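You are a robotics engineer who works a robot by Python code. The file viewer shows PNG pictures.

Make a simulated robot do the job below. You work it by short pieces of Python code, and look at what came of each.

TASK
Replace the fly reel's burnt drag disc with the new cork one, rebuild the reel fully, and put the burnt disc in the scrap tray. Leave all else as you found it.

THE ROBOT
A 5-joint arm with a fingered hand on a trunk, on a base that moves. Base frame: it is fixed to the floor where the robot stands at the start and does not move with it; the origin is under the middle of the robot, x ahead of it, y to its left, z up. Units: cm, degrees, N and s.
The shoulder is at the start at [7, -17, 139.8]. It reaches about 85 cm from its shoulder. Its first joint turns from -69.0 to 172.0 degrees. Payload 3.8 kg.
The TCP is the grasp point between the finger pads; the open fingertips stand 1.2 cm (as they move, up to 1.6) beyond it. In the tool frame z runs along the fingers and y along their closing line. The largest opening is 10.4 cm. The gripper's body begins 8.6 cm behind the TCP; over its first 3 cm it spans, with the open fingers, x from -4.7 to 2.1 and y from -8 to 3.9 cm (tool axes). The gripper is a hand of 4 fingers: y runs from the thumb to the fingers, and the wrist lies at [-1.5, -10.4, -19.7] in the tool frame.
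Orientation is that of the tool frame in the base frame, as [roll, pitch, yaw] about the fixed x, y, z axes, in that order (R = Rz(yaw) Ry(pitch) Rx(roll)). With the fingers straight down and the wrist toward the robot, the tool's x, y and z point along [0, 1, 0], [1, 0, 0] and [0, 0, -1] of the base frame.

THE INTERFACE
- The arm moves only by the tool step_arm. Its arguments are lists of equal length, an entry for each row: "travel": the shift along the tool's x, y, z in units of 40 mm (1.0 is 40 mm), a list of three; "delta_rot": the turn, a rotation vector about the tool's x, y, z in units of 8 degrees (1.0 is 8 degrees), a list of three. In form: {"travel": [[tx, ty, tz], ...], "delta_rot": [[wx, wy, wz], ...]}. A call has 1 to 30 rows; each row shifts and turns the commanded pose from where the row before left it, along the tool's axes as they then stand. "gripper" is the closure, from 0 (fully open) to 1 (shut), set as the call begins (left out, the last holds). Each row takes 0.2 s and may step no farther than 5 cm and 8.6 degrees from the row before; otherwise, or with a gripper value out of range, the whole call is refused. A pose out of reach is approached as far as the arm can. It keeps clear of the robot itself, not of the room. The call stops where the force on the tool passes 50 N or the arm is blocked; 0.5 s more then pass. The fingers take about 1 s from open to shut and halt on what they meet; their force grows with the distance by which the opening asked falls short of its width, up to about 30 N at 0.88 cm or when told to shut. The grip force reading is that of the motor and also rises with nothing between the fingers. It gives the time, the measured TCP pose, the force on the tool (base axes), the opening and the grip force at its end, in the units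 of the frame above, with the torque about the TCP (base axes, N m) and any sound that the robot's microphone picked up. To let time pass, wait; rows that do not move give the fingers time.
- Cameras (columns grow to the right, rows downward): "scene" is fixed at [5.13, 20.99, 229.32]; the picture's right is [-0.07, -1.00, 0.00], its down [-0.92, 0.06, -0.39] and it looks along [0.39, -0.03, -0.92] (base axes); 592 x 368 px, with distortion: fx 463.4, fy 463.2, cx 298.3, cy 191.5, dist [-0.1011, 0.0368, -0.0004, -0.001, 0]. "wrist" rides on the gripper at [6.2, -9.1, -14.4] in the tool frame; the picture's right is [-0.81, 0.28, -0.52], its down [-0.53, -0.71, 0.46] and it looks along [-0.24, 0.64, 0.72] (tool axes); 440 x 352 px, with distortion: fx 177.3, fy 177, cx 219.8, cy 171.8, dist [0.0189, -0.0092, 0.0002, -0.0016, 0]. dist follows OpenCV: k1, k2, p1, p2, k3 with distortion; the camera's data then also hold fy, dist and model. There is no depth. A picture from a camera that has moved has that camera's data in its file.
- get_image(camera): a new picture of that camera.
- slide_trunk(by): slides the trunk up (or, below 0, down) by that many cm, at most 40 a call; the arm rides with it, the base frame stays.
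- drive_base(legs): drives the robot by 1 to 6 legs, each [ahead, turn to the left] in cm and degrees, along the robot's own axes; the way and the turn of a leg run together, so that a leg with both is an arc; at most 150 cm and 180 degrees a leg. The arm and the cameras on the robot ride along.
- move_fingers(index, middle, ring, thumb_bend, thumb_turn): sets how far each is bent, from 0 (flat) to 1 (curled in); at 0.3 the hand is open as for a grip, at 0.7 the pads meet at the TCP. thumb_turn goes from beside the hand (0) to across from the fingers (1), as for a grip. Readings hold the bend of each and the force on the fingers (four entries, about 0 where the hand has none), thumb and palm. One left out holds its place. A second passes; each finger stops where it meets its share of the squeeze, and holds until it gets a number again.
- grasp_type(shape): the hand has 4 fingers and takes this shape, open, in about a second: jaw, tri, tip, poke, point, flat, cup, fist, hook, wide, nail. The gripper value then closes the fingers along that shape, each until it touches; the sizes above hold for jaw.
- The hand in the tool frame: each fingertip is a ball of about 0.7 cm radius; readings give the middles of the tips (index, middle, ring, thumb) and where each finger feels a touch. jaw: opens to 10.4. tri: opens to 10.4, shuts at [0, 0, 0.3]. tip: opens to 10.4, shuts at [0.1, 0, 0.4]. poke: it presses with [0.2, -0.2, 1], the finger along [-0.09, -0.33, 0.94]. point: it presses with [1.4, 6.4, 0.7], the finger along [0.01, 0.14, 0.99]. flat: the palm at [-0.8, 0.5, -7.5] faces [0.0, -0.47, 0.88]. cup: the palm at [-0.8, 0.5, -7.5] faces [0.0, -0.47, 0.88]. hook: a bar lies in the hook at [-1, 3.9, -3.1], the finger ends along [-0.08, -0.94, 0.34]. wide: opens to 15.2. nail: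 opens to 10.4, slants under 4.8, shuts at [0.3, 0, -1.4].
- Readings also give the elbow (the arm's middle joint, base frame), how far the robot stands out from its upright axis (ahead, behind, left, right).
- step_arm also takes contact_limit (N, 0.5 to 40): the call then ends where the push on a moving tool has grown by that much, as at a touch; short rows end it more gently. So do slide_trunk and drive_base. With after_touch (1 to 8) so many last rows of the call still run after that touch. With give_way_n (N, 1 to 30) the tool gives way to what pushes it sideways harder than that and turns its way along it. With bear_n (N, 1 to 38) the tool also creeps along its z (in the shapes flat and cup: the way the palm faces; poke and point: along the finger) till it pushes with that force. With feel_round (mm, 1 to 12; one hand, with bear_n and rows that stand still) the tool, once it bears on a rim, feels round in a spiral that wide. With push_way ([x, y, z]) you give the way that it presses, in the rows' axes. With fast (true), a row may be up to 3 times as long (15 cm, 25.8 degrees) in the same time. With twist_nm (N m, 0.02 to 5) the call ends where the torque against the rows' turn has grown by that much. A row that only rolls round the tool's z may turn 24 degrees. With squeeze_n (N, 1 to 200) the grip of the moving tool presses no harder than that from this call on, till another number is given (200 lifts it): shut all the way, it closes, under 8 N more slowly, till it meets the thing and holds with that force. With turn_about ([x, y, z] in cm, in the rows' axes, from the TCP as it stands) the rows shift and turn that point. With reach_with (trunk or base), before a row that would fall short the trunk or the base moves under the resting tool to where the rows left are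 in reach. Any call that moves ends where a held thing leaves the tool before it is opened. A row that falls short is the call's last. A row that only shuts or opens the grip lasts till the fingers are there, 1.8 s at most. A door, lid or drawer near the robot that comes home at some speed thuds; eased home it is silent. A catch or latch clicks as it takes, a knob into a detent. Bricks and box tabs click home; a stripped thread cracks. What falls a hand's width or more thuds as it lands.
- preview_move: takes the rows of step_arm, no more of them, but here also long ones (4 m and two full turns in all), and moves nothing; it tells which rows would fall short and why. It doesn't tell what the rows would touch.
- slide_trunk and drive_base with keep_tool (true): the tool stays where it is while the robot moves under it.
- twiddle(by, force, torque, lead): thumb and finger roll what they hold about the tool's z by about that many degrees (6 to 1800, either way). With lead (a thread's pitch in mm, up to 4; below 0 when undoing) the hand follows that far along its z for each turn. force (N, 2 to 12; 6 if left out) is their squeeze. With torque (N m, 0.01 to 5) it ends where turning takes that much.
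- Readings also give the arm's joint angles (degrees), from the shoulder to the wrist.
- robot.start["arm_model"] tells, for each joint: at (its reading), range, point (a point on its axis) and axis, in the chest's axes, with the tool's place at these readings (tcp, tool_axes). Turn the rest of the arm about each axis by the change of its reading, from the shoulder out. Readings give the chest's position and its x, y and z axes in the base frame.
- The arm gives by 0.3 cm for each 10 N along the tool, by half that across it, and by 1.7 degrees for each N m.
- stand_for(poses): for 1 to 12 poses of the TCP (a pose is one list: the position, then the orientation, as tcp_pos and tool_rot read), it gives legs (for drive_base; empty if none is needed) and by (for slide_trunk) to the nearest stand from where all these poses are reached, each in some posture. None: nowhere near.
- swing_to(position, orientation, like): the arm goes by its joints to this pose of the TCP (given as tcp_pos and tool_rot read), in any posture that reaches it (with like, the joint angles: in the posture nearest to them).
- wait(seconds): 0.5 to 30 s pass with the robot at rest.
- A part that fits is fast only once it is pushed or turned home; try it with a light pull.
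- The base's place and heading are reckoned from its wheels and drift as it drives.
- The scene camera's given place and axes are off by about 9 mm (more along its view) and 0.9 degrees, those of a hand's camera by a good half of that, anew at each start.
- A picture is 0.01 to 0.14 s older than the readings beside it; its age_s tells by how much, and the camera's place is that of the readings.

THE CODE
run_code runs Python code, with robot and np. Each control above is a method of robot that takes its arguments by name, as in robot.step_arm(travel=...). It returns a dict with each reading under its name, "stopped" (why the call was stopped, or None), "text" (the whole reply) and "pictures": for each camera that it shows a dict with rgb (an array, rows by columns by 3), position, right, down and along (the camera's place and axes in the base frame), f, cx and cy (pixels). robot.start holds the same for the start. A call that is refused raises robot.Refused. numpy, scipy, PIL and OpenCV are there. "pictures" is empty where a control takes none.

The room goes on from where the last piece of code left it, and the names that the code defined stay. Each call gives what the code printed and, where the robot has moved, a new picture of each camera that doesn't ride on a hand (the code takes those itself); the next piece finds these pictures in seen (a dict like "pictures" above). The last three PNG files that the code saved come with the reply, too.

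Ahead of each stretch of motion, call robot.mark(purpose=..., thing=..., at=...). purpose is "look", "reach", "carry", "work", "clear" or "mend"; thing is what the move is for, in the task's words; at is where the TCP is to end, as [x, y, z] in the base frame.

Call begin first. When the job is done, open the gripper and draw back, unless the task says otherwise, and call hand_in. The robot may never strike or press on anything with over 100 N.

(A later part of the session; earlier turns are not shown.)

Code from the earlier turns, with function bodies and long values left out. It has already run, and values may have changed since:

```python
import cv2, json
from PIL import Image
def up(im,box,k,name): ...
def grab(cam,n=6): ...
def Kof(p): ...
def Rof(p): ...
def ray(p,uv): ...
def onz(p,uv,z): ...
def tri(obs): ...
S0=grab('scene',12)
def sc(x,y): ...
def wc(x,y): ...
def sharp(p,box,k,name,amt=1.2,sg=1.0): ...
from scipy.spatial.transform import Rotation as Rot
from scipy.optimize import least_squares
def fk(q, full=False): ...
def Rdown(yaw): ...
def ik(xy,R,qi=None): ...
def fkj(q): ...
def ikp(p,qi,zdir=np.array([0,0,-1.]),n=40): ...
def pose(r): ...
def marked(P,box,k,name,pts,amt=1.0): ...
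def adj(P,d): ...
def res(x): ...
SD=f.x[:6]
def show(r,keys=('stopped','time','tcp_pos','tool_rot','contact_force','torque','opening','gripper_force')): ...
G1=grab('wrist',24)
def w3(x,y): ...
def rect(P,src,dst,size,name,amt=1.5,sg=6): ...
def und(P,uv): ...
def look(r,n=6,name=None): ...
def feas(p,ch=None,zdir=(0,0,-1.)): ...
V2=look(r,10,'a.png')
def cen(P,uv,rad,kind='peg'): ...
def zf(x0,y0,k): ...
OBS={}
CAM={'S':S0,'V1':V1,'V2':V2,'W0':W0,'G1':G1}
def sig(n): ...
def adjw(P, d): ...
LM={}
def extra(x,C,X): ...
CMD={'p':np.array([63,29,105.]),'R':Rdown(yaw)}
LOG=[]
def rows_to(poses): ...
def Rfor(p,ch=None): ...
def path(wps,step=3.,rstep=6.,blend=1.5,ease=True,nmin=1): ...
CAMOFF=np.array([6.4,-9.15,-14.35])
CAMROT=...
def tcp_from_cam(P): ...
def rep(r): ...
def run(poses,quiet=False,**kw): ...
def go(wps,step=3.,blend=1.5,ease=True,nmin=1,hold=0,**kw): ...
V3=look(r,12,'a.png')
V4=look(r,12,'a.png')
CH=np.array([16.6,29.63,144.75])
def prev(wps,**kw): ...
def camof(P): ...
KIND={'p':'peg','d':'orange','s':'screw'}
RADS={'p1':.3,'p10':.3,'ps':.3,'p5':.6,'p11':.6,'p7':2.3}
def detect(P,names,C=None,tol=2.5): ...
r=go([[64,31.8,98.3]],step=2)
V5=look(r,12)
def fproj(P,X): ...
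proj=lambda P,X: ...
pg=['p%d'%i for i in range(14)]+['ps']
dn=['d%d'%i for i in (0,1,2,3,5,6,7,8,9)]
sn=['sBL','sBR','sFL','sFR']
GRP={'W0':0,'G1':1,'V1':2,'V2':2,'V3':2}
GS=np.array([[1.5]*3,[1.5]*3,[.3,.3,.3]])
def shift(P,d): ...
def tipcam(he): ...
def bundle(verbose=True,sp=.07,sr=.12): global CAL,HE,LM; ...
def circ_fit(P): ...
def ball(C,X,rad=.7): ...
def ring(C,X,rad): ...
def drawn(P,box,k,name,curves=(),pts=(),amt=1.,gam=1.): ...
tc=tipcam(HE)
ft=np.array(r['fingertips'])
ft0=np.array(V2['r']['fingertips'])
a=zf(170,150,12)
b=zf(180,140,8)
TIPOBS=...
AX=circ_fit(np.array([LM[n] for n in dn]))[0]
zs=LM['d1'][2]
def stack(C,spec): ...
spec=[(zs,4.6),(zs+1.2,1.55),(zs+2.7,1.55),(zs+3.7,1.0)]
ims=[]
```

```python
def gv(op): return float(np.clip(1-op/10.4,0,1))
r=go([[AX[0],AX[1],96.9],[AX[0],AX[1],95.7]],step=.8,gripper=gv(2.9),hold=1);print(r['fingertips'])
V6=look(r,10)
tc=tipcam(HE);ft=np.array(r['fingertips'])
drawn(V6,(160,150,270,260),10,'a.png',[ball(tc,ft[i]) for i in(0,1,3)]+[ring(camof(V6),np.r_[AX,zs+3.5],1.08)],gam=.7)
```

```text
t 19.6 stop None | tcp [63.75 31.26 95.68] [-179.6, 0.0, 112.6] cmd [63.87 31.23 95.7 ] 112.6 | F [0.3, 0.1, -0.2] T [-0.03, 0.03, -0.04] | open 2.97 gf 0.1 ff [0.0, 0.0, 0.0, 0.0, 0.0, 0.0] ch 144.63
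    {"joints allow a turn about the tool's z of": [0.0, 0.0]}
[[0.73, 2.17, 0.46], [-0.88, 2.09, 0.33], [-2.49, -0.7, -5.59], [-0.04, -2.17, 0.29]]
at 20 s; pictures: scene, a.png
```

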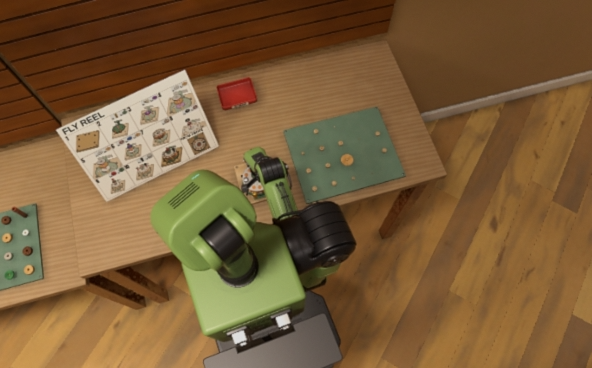

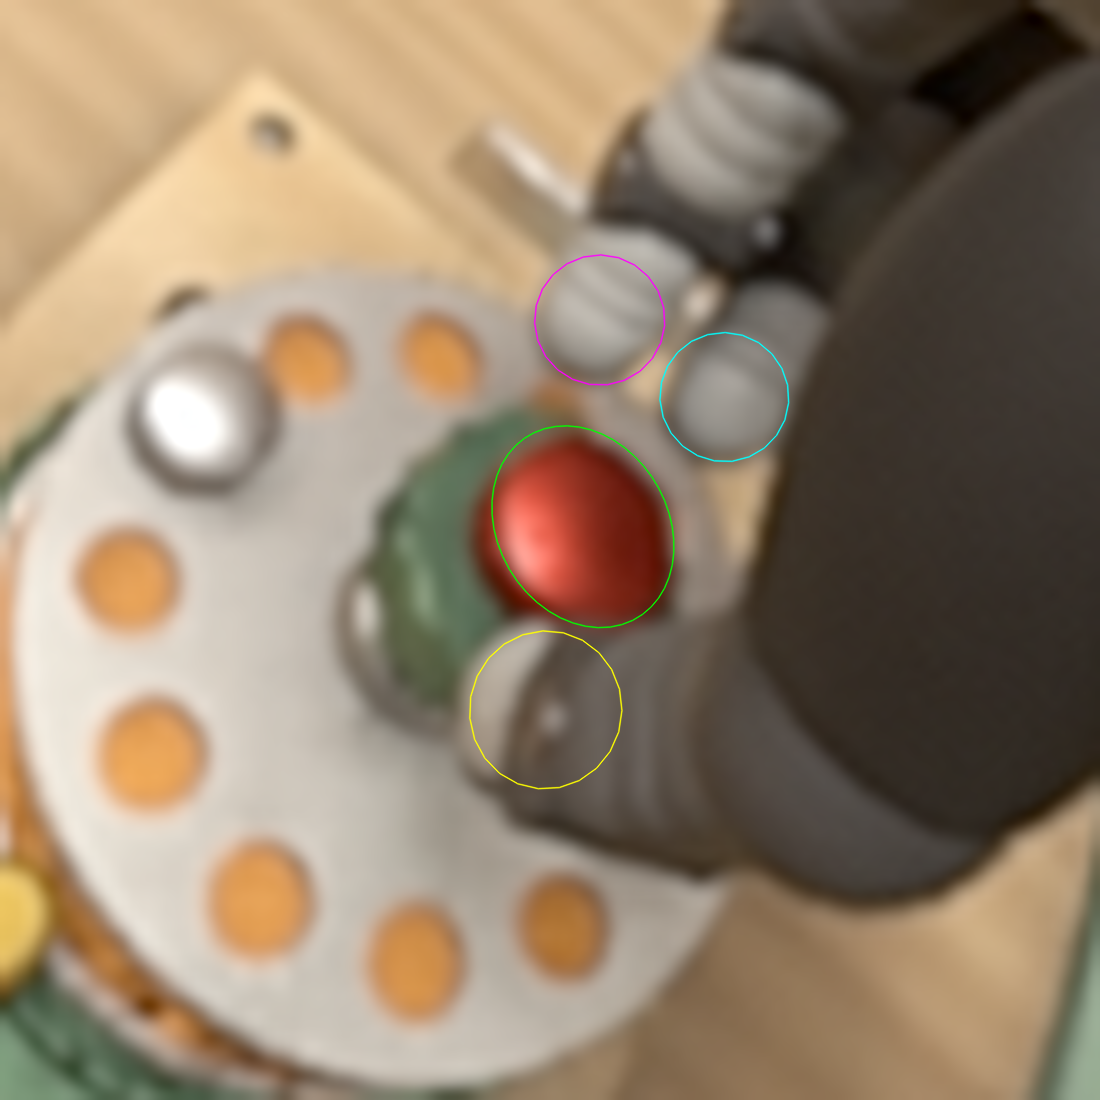

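```python
def pnp(P,o,sp=.12,sr=.2):
    X=np.array([LM[n] for n in o]);uv=np.array(list(o.values()))
    f=least_squares(lambda d:np.r_[((fproj(adj(P,HE+d),X)-uv)/.2).ravel(),d[:3]/sp,d[3:]/sr],np.zeros(6),loss='soft_l1',f_scale=1.5)
    C=adj(P,HE+f.x);tc=tipcam(HE);R=Rot.from_matrix(Rof(C).T@Rof(tc)).as_matrix()
    C['tp']=C['position']-R@tc['position'];C['tR']=R;C['rms']=np.sqrt(((fproj(C,X)-uv)**2).mean());C['n']=len(o);return C
o=detect(V6,pg+['d6','d7','d8','d9','d5','sBL','sFL','sFR'],tol=3);C=pnp(V6,o);print(list(o),C['tp'],C['rms'],tcp_from_cam(V6)[0])
def down(z,step=.1,lim=2.5,xy=None,**kw):
    p=CMD['p'].copy();t=np.r_[p[:2] if xy is None else xy,z];n=min(30,max(1,int(round(np.linalg.norm(t-p)/step))))
    return run([(q,Rfor(q)) for q in np.linspace(p,t,n+1)[1:]],contact_limit=lim,**kw)
r=down(94.2);print(r['text'])
V7=look(r,10);o=detect(V7,pg+['d6','d7','d8','d9','d5','sBL','sFL','sFR'],tol=3);C=pnp(V7,o);print(list(o),C['tp'],C['rms'],tcp_from_cam(V7)[0])
ft=np.array(r['fingertips'])
drawn(V7,(160,150,270,260),10,'a.png',[ball(tc,ft[i]) for i in(0,1,3)]+[ring(C,np.r_[AX,zs+3.5],1.08),ring(C,np.r_[AX,zs+2.65],1.7)],gam=.7)
```

```text
['p0', 'p1', 'p3', 'p4', 'p5', 'p8', 'p9', 'ps', 'd6', 'd7', 'd8', 'd9', 'd5', 'sBL', 'sFL', 'sFR'] [63.86591401 31.2555624  95.63244324] 0.07244332283636003 [63.73171007 31.2211835  95.53343899]
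t 23.1 stop None | tcp [63.95 31.26 94.32] [-179.7, 0.0, 112.5] cmd [63.87 31.23 94.2 ] 112.4 | F [-0.4, -1.0, 0.6] T [0.01, -0.01, 0.0] | open 3.11 gf 0.7 ff [0.3, 0.7, 0.0, 0.0, 1.2, 0.0] ch 144.63
    {'touch': [[0.78, 1.62, 0.43], [-0.56, 1.52, 0.38], None, [0.1, -1.72, 0.33]], "joints allow a turn about the tool's z of": [0.0, 0.0]}
time: 23.1
tcp_pos: [63.95, 31.26, 94.32]
tool_rot: [-179.7, 0.0, 112.5]
contact_force: [-0.4, -1.0, 0.6]
torque: [0.01, -0.01, 0.0]
opening: 3.11
gripper_force: 0.7
shape: tri
bend: [0.58, 0.59, 0.95, 0.57, 1.0]
finger forces: [0.3, 0.7, 0.0, 0.0, 1.2, 0.0]
fingertips: [[0.73, 2.17, 0.46], [-0.88, 2.22, 0.34], [-2.49, -0.7, -5.59], [0.04, -2.25, 0.28]]
touch: [[0.78, 1.62, 0.43], [-0.56, 1.52, 0.38], -, [0.1, -1.72, 0.33]]
joint angles: [-4.6, -4.4, 0.0, 107.2, 0.0, -66.1, -7.5]
elbow: [27.58, 17.9, 110.88]
joints allow a turn about the tool's z of: [0.0, 0.0]
trunk travel left (down, up): [-90.0, 4.0]
robot x, y, heading: [16.22, 30.02, 17.2]
stands out: [51.8, 27.2, 30.9, 30.9]
chest position: [16.72, 29.69, 144.63]
chest axes: [[0.9566, 0.2914, 0.0001], [-0.2914, 0.9566, 0.0002], [0.0, -0.0002, 1.0]]
['p1', 'p3', 'p4', 'p5', 'p8', 'p9', 'ps', 'd6', 'd7', 'd8', 'd9', 'd5', 'sBL', 'sFL', 'sFR'] [63.88693245 31.27805751 94.19244806] 0.18814834725169483 [63.88556639 31.12328907 94.28524465]
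at 23 s; pictures: scene, a.png
```

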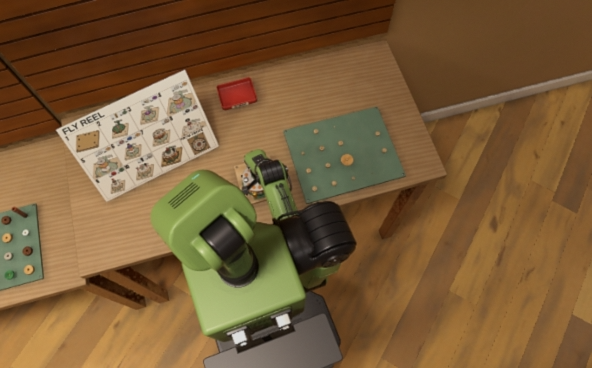

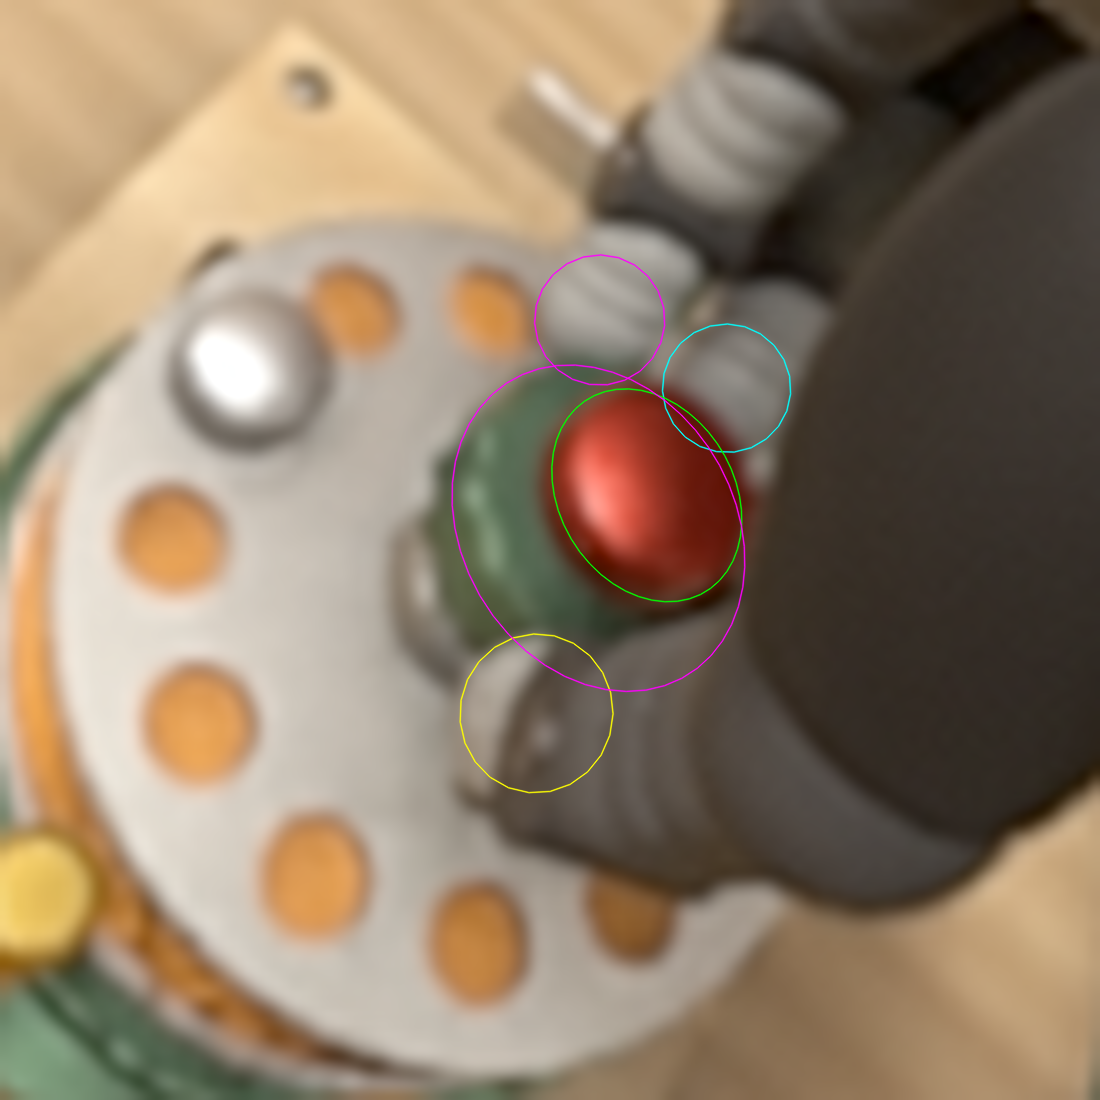

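```python
r=go([[AX[0],AX[1],95.1]],step=.6,quiet=True)
def grip(sq,op=None,n=1):
    r=run([(CMD['p'],CMD['R'])]*n,gripper=1.0 if op is None else gv(op),squeeze_n=sq);print('   tips',r['fingertips']);return r
r=grip(10)
V8=look(r,10)
def loc(P,names=None,tol=3):
    o=detect(P,names or (pg+sn),tol=tol);C=pnp(P,o);o=detect(P,names or (pg+sn),C,tol=.8);C=pnp(P,o);P['C']=C;P['o']=o
    print('   pnp n',C['n'],'rms %.2f'%C['rms'],'tcp',C['tp'].round(2),'rot',Rot.from_matrix(C['tR']).as_euler('xyz',degrees=True).round(2));return C
C=loc(V8,pg+sn+['d6','d7','d8','d9','d5']);ft=np.array(r['fingertips'])
drawn(V8,(160,150,270,260),10,'a.png',[ball(tc,ft[i]) for i in(0,1,3)]+[ring(C,np.r_[AX,zs+3.5],1.08)],gam=.7)
```

```text
t 24.7 stop None | tcp [63.98 31.2  95.21] [-179.8, 0.0, 112.7] cmd [63.87 31.23 95.1 ] 112.5 | F [0.9, -1.0, 2.1] T [-0.02, -0.03, -0.01] | open 2.23 gf 7.8 ff [0.3, 2.8, 0.0, 0.1, 3.2, 0.0] ch 144.63
    {'mean force': [0.85, -0.75, 0.69], 'touch': [[0.8, 1.44, 0.83], [-0.36, 1.69, 1.14], None, [-0.02, -1.17, 0.48]], "joints allow a turn about the tool's z of": [0.0, 0.0]}
   tips [[0.83, 1.6, 0.29], [-0.89, 1.96, 0.32], [-2.52, -0.49, -6.24], [-0.03, -1.7, 0.22]]
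   pnp n 16 rms 0.16 tcp [63.95 31.2  95.2 ] rot [-179.84   -0.18  112.61]
at 25 s; pictures: scene, a.png
```

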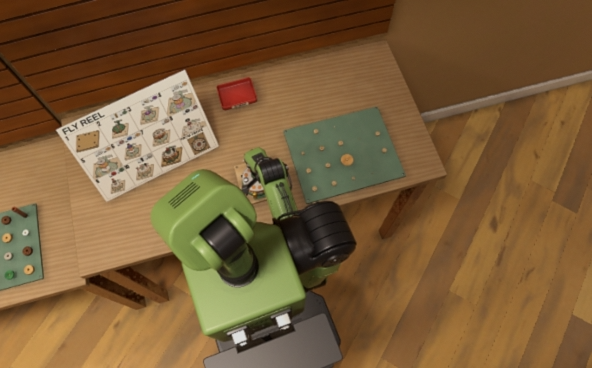

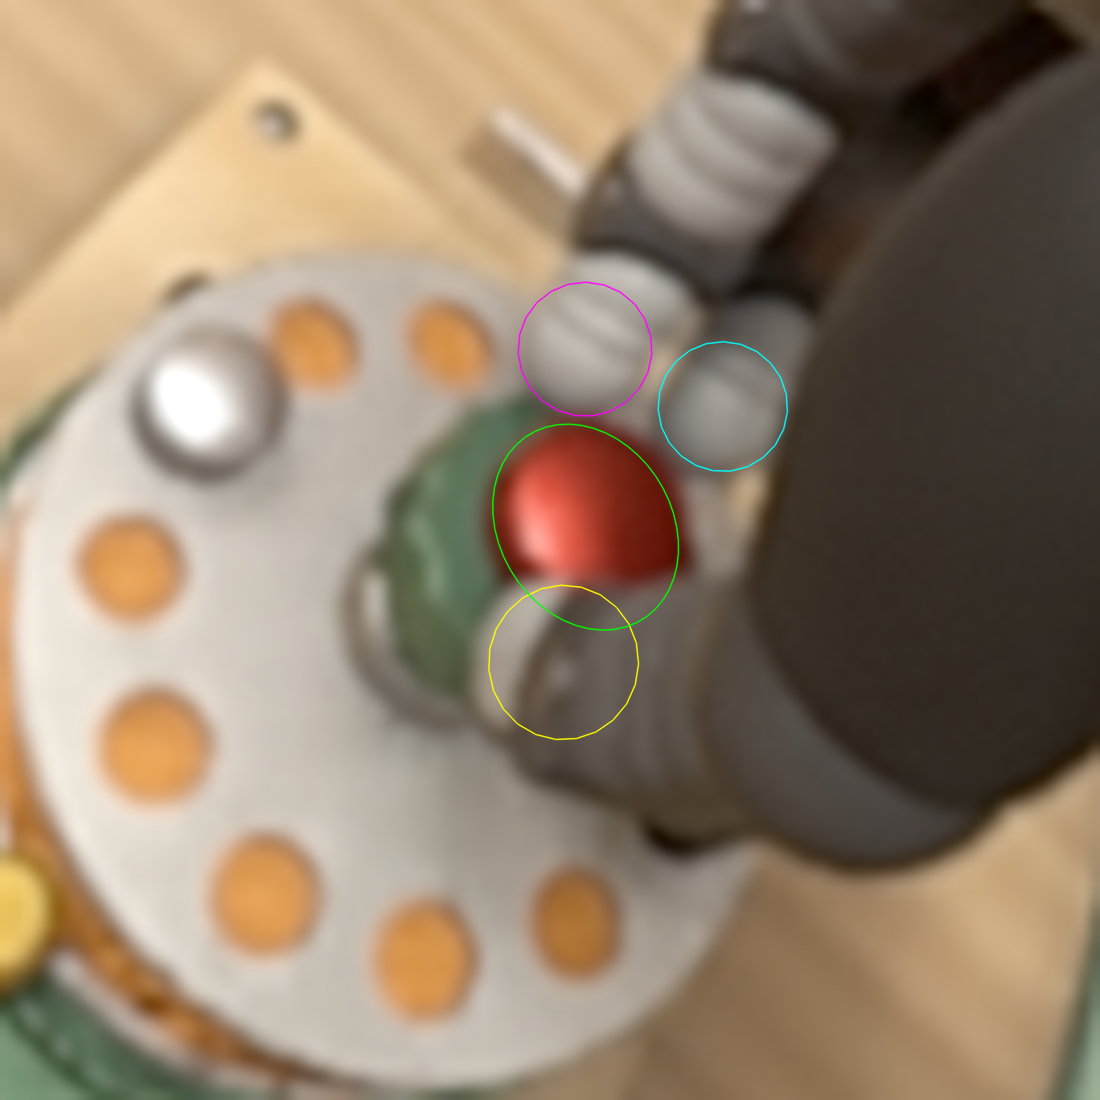

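```python
r=go([[AX[0],AX[1],95.4]],step=.6,gripper=gv(2.6),quiet=True)
r=grip(10)
V9=look(r,10)
C=loc(V9,pg+sn+['d6','d7','d8','d9','d5']);ft=np.array(r['fingertips'])
drawn(V9,(160,150,270,260),10,'a.png',[ball(tc,ft[i]) for i in(0,1,3)]+[ring(C,np.r_[AX,zs+3.5],1.08)],gam=.7)
```

```text
t 26.6 stop None | tcp [63.97 31.16 95.44] [-179.7, 0.0, 112.7] cmd [63.87 31.23 95.4 ] 112.6 | F [-0.8, 0.1, 1.0] T [0.01, 0.01, -0.01] | open 1.33 gf 7.0 ff [4.7, 1.8, 0.0, 0.1, 5.9, 0.0] ch 144.63
    {'mean force': [0.61, -0.06, 0.68], 'touch': [[0.7, 0.89, 0.73], [-0.6, 0.74, 0.51], None, [0.09, -1.09, 0.45]], "joints allow a turn about the tool's z of": [0.0, 0.0]}
   tips [[0.89, 1.3, 0.51], [-0.92, 1.14, 0.38], [-2.5, -0.72, -5.73], [0.07, -1.55, 0.29]]
   pnp n 16 rms 0.15 tcp [64.08 31.17 95.44] rot [-1.7975e+02 -8.0000e-02  1.1259e+02]
at 27 s; pictures: scene, a.png
```

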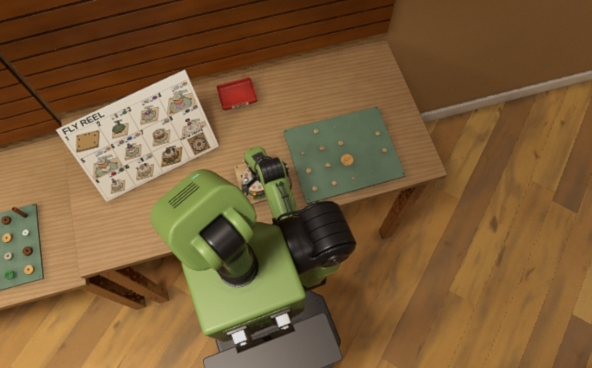

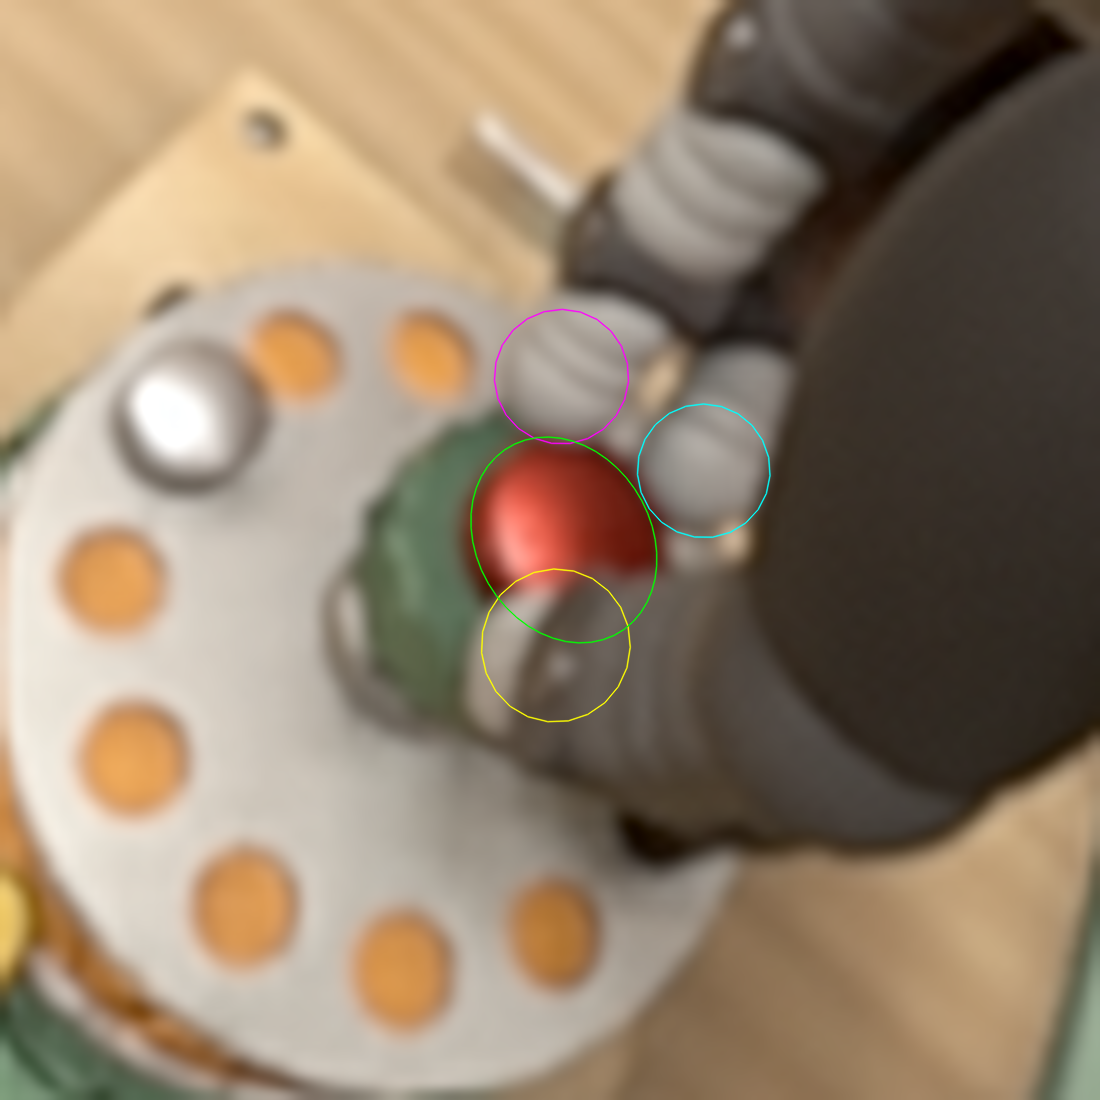

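```python
robot.mark(purpose='work',thing='fly reel cap',at=[AX[0],AX[1],96.9])
r=down(96.9,step=.2,lim=8);print(r['fingertips'],r.get('sound'))
V10=look(r,10)
C=loc(V10,pg+sn+['d6','d7','d8','d9','d5']);ft=np.array(r['fingertips'])
drawn(V10,(160,150,270,260),10,'a.png',[ball(tc,ft[i]) for i in(0,1,3)]+[ring(C,np.r_[AX,zs+3.5],1.08)],gam=.7)
```

```text
t 28.3 stop stopped in row 7: the held thing left the tool; the commanded pose is now the measured one | tcp [63.92 31.15 96.4 ] [-179.8, -0.1, 112.7] cmd [63.92 31.15 96.4 ] 112.7 | F [1.0, 0.4, 1.2] T [-0.02, -0.02, 0.02] | open 0.0 gf 3.6 ff [0.0, 1.4, 0.1, 0.0, 0.0, 0.0] ch 144.63
    {'touch': [None, [-0.63, 0.23, 1.2], None, None], "joints allow a turn about the tool's z of": [0.0, 0.0], 'stopped in row 7': 'the held thing left the tool; the commanded pose is now the measured one'}
[[0.94, 0.53, 0.41], [-0.91, 0.48, 0.41], [-2.53, -0.69, -5.47], [-0.02, -0.82, 0.29]] None
   pnp n 16 rms 0.22 tcp [63.99 31.24 96.39] rot [-179.74   -0.38  112.63]
at 28 s; pictures: scene, a.png
```

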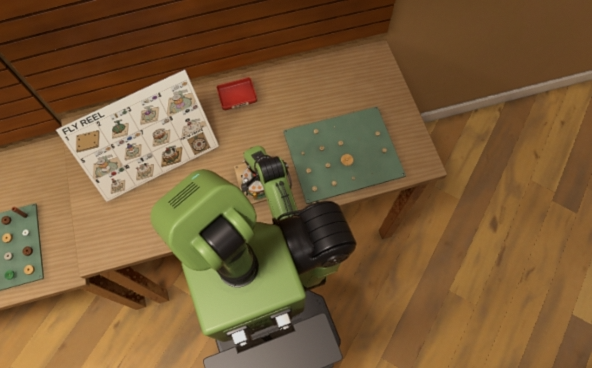

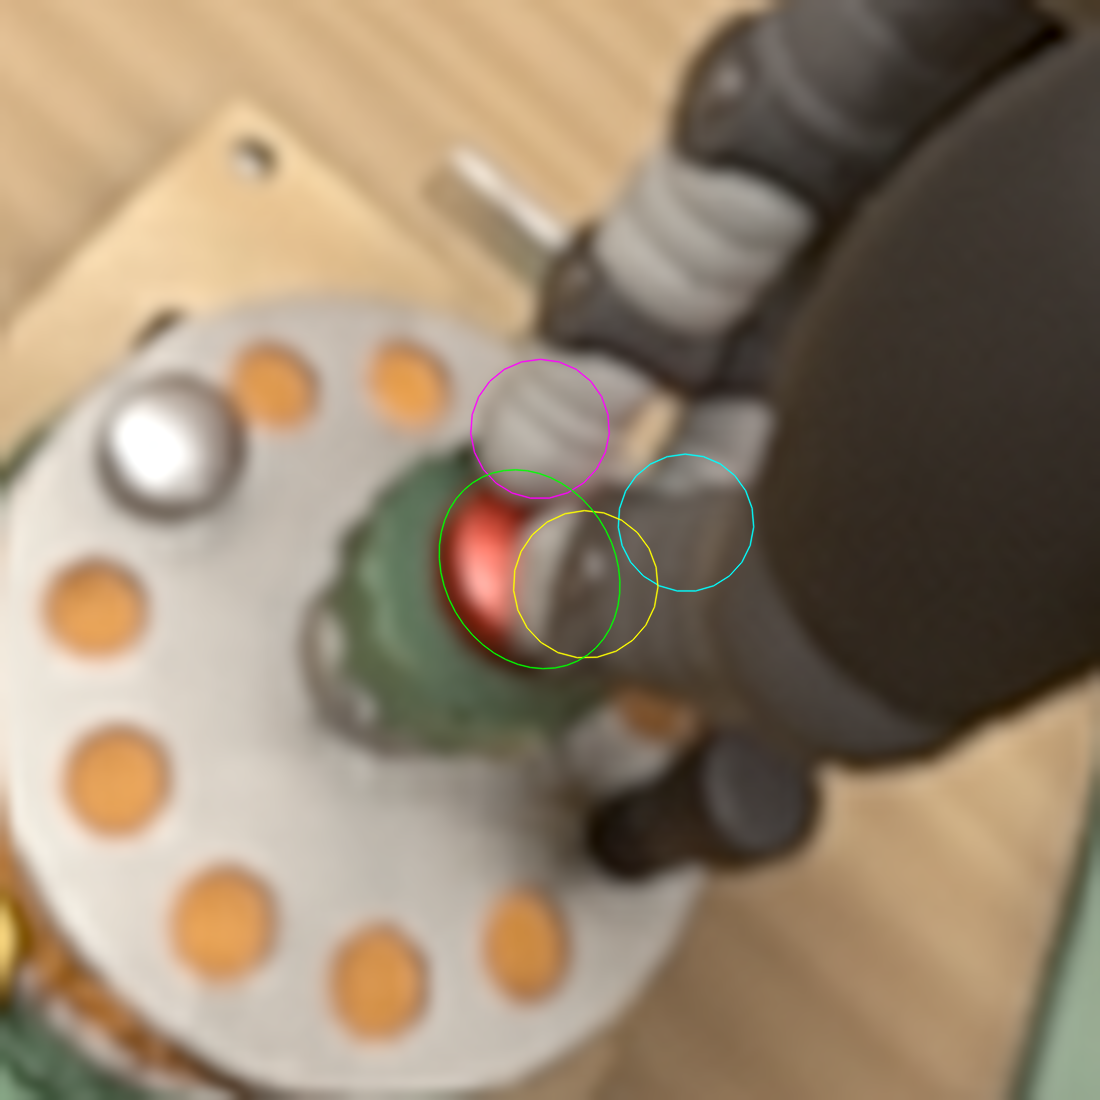

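```python
def rot_crop(P,c,ang,size,k,amt=1.5):
    M=cv2.getRotationMatrix2D(c,ang,k);M[:,2]+=np.array(size)/2-np.array(c)
    o=cv2.warpAffine(P['rgbf'],M,size,flags=cv2.INTER_LANCZOS4)
    return np.clip(o+amt*(o-cv2.GaussianBlur(o,(0,0),k*1.1)),0,255).astype(np.uint8)
ims=[rot_crop(G1,w3(370,290),62,(700,700),14),rot_crop(V4,w3(210,70),38,(700,700),13),rot_crop(V4,w3(660,285),42,(700,700),11),rot_crop(V4,w3(470,275),40,(700,700),13)]
Image.fromarray(np.vstack([np.hstack(ims[:2]),np.hstack(ims[2:])])).save('a.png')
sharp(V10,(0,0,440,352),3,'b.png',.8)
```

```text
at 28 s; pictures: a.png, b.png
```

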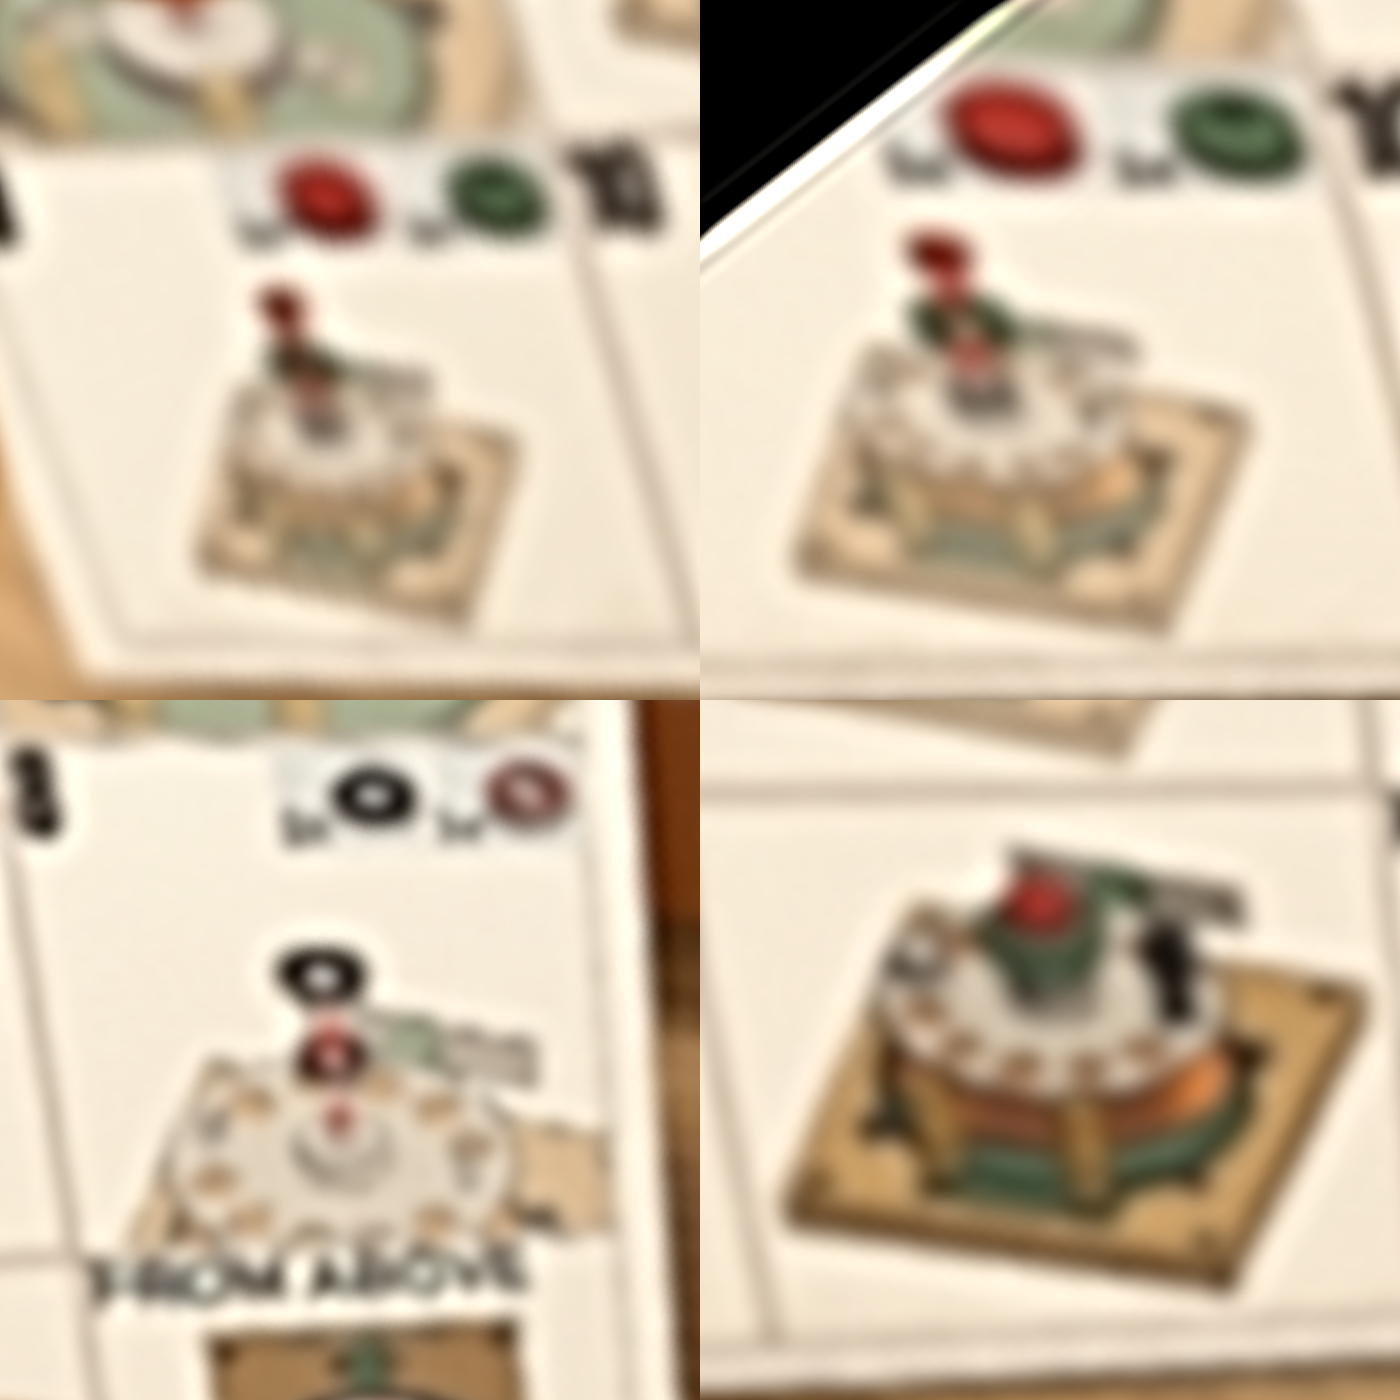

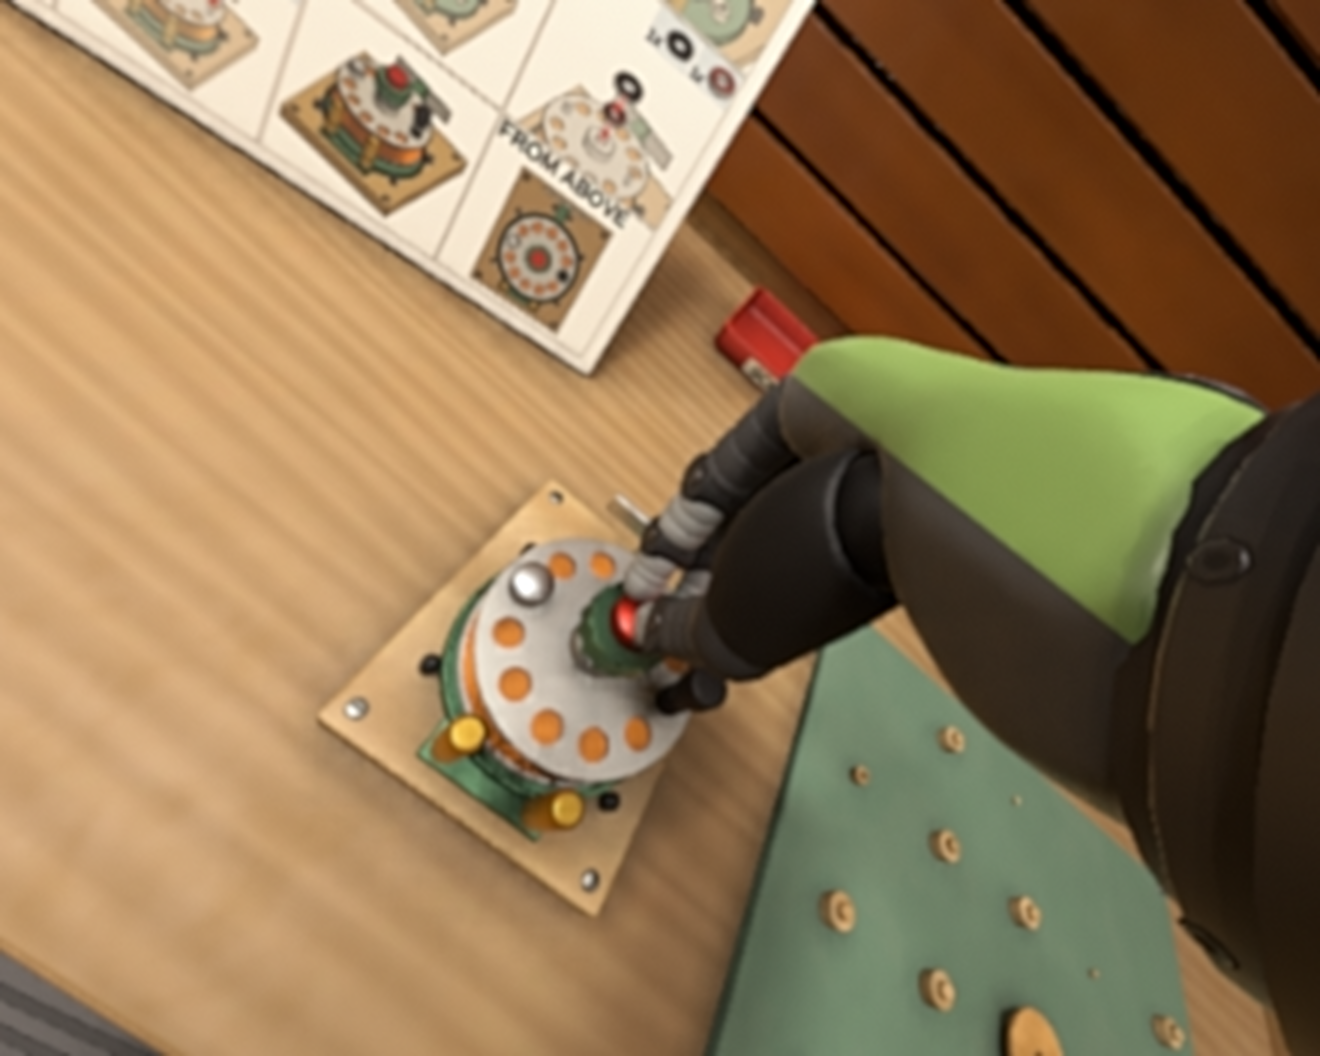

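```python
AX=np.array([63.89,31.26])
robot.mark(purpose='mend',thing='fly reel cap',at=[AX[0],AX[1],95.1])
CMD['p']=np.array([63.93,31.18,96.4]);CMD['R']=Rdown(112.7)
r=go([[AX[0],AX[1]-.03,96.45]],gripper=gv(2.0),squeeze_n=200,hold=2,quiet=True)
r=down(95.05,step=.2,lim=3);print(r['fingertips'])
r=grip(25)
V11=look(r,10)
C=loc(V11,pg+sn+['d6','d7','d8','d9','d5']);ft=np.array(r['fingertips'])
drawn(V11,(160,150,270,260),10,'a.png',[ball(tc,ft[i]) for i in(0,1,3)]+[ring(C,np.r_[AX,zs+3.5],1.08)],gam=.7)
```

```text
t 31.8 stop stopped in row 7: the force on the tool changed by as much as was asked; the commanded pose now lies on the row's line, as far along as the tool got | tcp [63.79 31.25 95.43] [-179.9, 0.0, 112.7] cmd [63.79 31.25 95.43] 112.7 | F [-0.3, -0.3, 2.7] T [-0.02, -0.03, -0.02] | open 2.05 gf 0.0 ff [0.1, 2.5, 0.0, 0.1, 0.1, 0.1] ch 144.63
    {'touch': [None, [-0.7, 1.38, 1.23], None, None], "joints allow a turn about the tool's z of": [0.0, 0.0], 'stopped in row 7': "the force on the tool changed by as much as was asked; the commanded pose now lies on the row's line, as far along as the tool got"}
[[0.95, 1.72, 0.37], [-0.81, 1.61, 0.41], [-2.53, -0.69, -5.47], [-0.07, -1.89, 0.4]]
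t 32.7 stop None | tcp [63.91 31.24 95.49] [-179.9, 0.0, 112.7] cmd [63.79 31.25 95.43] 112.7 | F [0.8, -2.6, 3.6] T [-0.05, 0.02, -0.06] | open 1.27 gf 24.5 ff [9.9, 13.0, 0.0, 0.0, 20.4, 0.0] ch 144.82
    {'mean force': [0.76, -0.01, 3.3], 'touch': [[0.73, 0.79, 0.51], [-0.55, 0.8, 0.62], None, [0.04, -1.1, 0.36]], "joints allow a turn about the tool's z of": [0.0, 0.0]}
   tips [[0.9, 1.13, 0.35], [-0.83, 1.22, 0.33], [-2.49, -0.63, -5.84], [0.01, -1.54, 0.2]]
   pnp n 16 rms 0.24 tcp [64.04 31.32 95.41] rot [-179.82   -0.22  112.68]
at 33 s; pictures: scene, a.png
```

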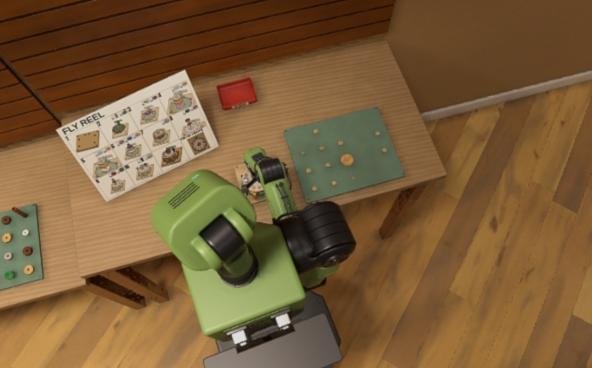

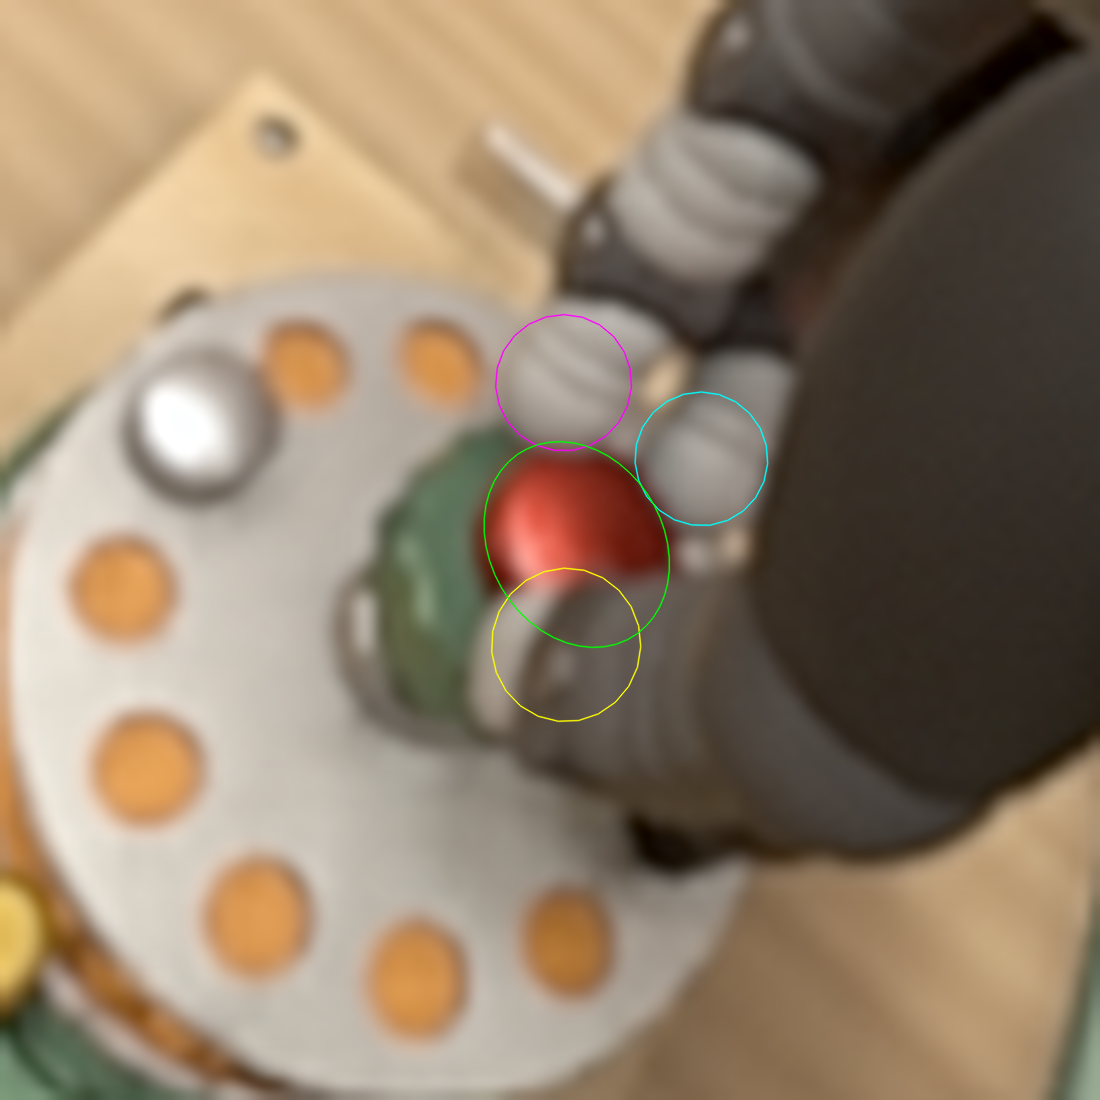

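```python
import re
def run(poses,quiet=False,**kw):
    p0=CMD['p'].copy();T,W=rows_to(poses);r=robot.step_arm(travel=T,delta_rot=W,**kw)
    st=r['stopped'];short=[k for k in r if k.startswith('out of reach')]
    if st is None and not short and 'bear_n' not in kw and 'give_way_n' not in kw: CMD['p'],CMD['R']=poses[-1]
    elif st and "row's line" in st and 'after_touch' not in kw:
        i=int(re.search(r'row (\d+)',st).group(1))-1;a=poses[i-1][0] if i>0 else p0;b=poses[i][0];d=(b-a)/max(1e-9,np.linalg.norm(b-a))
        CMD['p']=a+d*((pose(r)[0]-a)@d);CMD['R']=poses[i][1]
    else: CMD['p'],CMD['R']=pose(r)
    LOG.append((r['time'],CMD['p'].copy(),CMD['R'].copy(),{k:v for k,v in r.items() if k!='pictures'}))
    if not quiet or short or st:rep(r)
    return r
def rep(r):
    p,R=pose(r)
    print('t',r['time'],'stop',(r['stopped'] or '')[:70],'| tcp',p,r['tool_rot'],'cmd',CMD['p'].round(2),round(np.degrees(np.arctan2(CMD['R'][1,0],CMD['R'][0,0])),1),'| F',r['contact_force'],'| open',r['opening'],'gf',r['gripper_force'],'ff',r['finger forces'],'ch',r['chest position'][2])
    ex={k:v for k,v in r.items() if k not in robot.start and k not in('pictures','text') and not k.startswith(('joints allow','stopped in'))}
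    if ex:print('   ',ex)
CMD['p']=np.array([AX[0],AX[1]-.03,95.4]);CMD['R']=Rfor(CMD['p'])
robot.mark(purpose='work',thing='fly reel cap',at=[AX[0],AX[1],96.9])
r=down(95.9,step=.1,lim=20);print(r['fingertips'])
V12=look(r,10)
C=loc(V12,pg+sn+['d6','d7','d8','d9','d5']);ft=np.array(r['fingertips'])
drawn(V12,(160,150,270,260),10,'a.png',[ball(tc,ft[i]) for i in(0,1,3)]+[ring(C,np.r_[AX,zs+3.5],1.08)],gam=.7)
```

```text
t 34.1 stop  | tcp [63.8  31.19 95.85] [-179.8, -0.1, 112.6] cmd [63.89 31.23 95.9 ] 112.6 | F [2.9, -1.8, 0.4] | open 0.77 gf 25.3 ff [12.5, 10.6, 0.0, 0.0, 27.1, 0.1] ch 144.66
    {'touch': [[0.62, 0.81, 0.86], [-0.41, 0.82, 1.08], None, [-0.06, -0.95, 0.82]]}
[[0.87, 0.81, 0.28], [-0.78, 1.11, 0.34], [-2.5, -0.42, -6.46], [-0.03, -0.87, 0.16]]
   pnp n 16 rms 0.18 tcp [64.   31.22 95.85] rot [-179.65   -0.3   112.64]
at 34 s; pictures: scene, a.png
```

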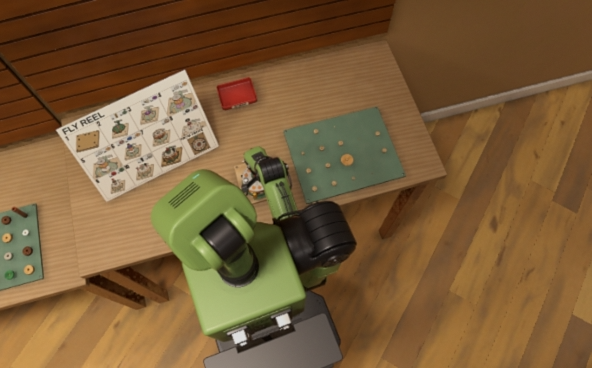

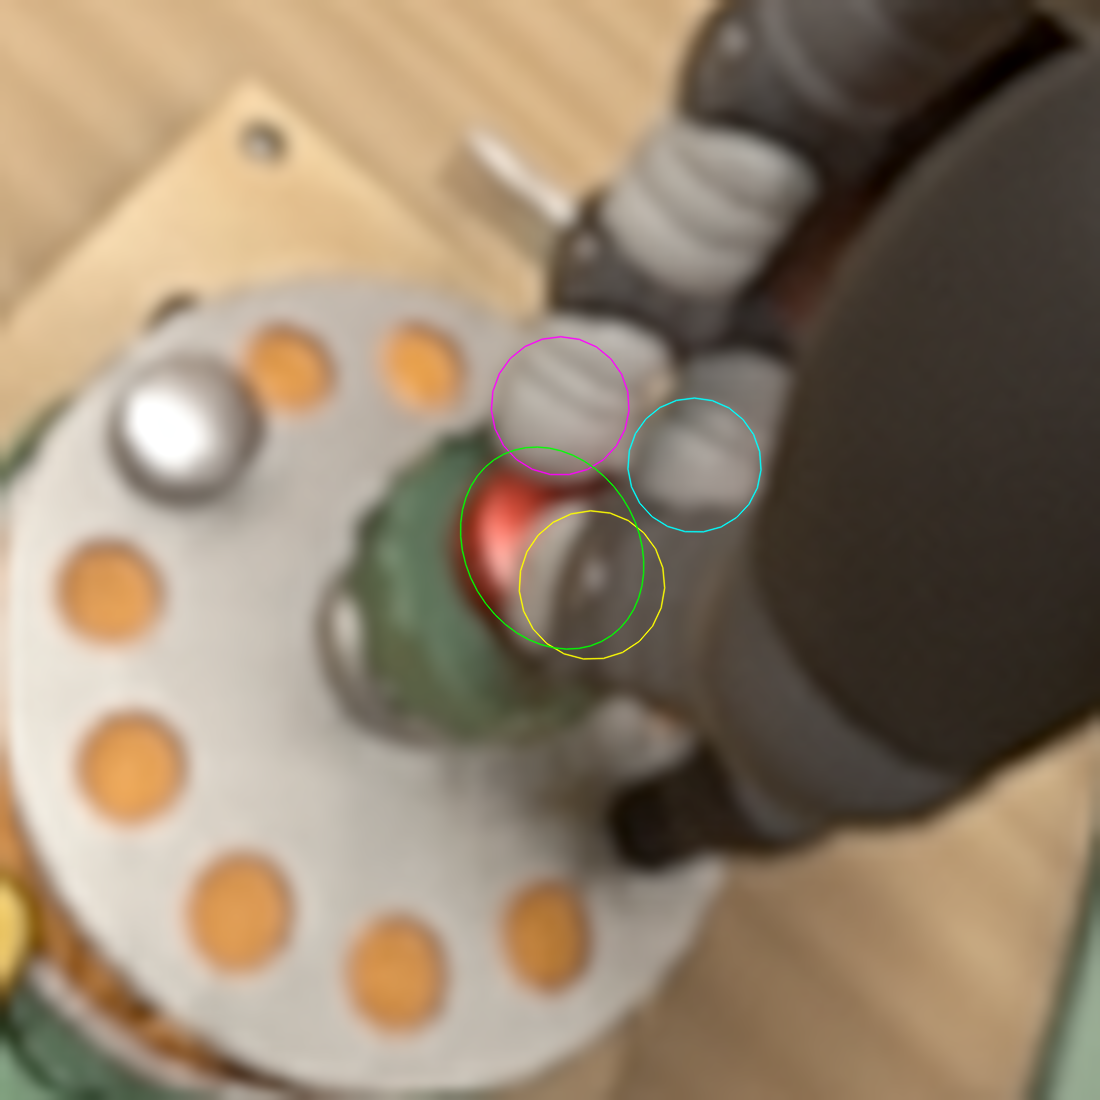

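```python
robot.mark(purpose='mend',thing='fly reel cap',at=[AX[0],AX[1],94.2])
r=go([[AX[0],AX[1],97.5]],gripper=gv(3.1),squeeze_n=200,step=.8,quiet=True)
r=robot.grasp_type(shape='nail');print(r['fingertips'],r['bend'])
r=go([[AX[0],AX[1],96.3]],gripper=gv(3.0),step=.4,hold=2);print(r['fingertips'],r['bend'])
V13=look(r,10)
C=loc(V13,pg+sn+['d6','d7','d8','d9','d5']);ft=np.array(r['fingertips'])
drawn(V13,(160,130,290,260),9,'a.png',[ball(tc,ft[i]) for i in(0,1,3)]+[ring(C,np.r_[AX,zs+3.5],1.08)],gam=.7)
```

```text
[[0.01, 5.76, 0.26], [-0.86, -0.21, -4.34], [-2.46, -0.67, -5.57], [-0.01, -5.9, 0.21]] [0.31, 0.9, 0.95, 0.33, 0.97]
t 37.8 stop  | tcp [63.83 31.44 96.24] [-179.8, -0.3, 112.8] cmd [63.89 31.26 96.3 ] 112.7 | F [0.1, 0.2, 0.1] | open 2.83 gf 0.0 ff [0.1, 0.0, 0.0, 0.1, 0.0, 0.0] ch 144.67
    {'mean force': [-0.14, -0.51, -0.05]}
[[0.29, 2.0, -1.46], [-0.82, -0.43, -4.78], [-2.46, -0.67, -5.57], [0.24, -2.19, -1.61]] [0.72, 0.93, 0.95, 0.5, 1.0]
   pnp n 15 rms 0.25 tcp [63.79 31.36 96.08] rot [179.94  -0.2  112.92]
at 38 s; pictures: scene, a.png
```

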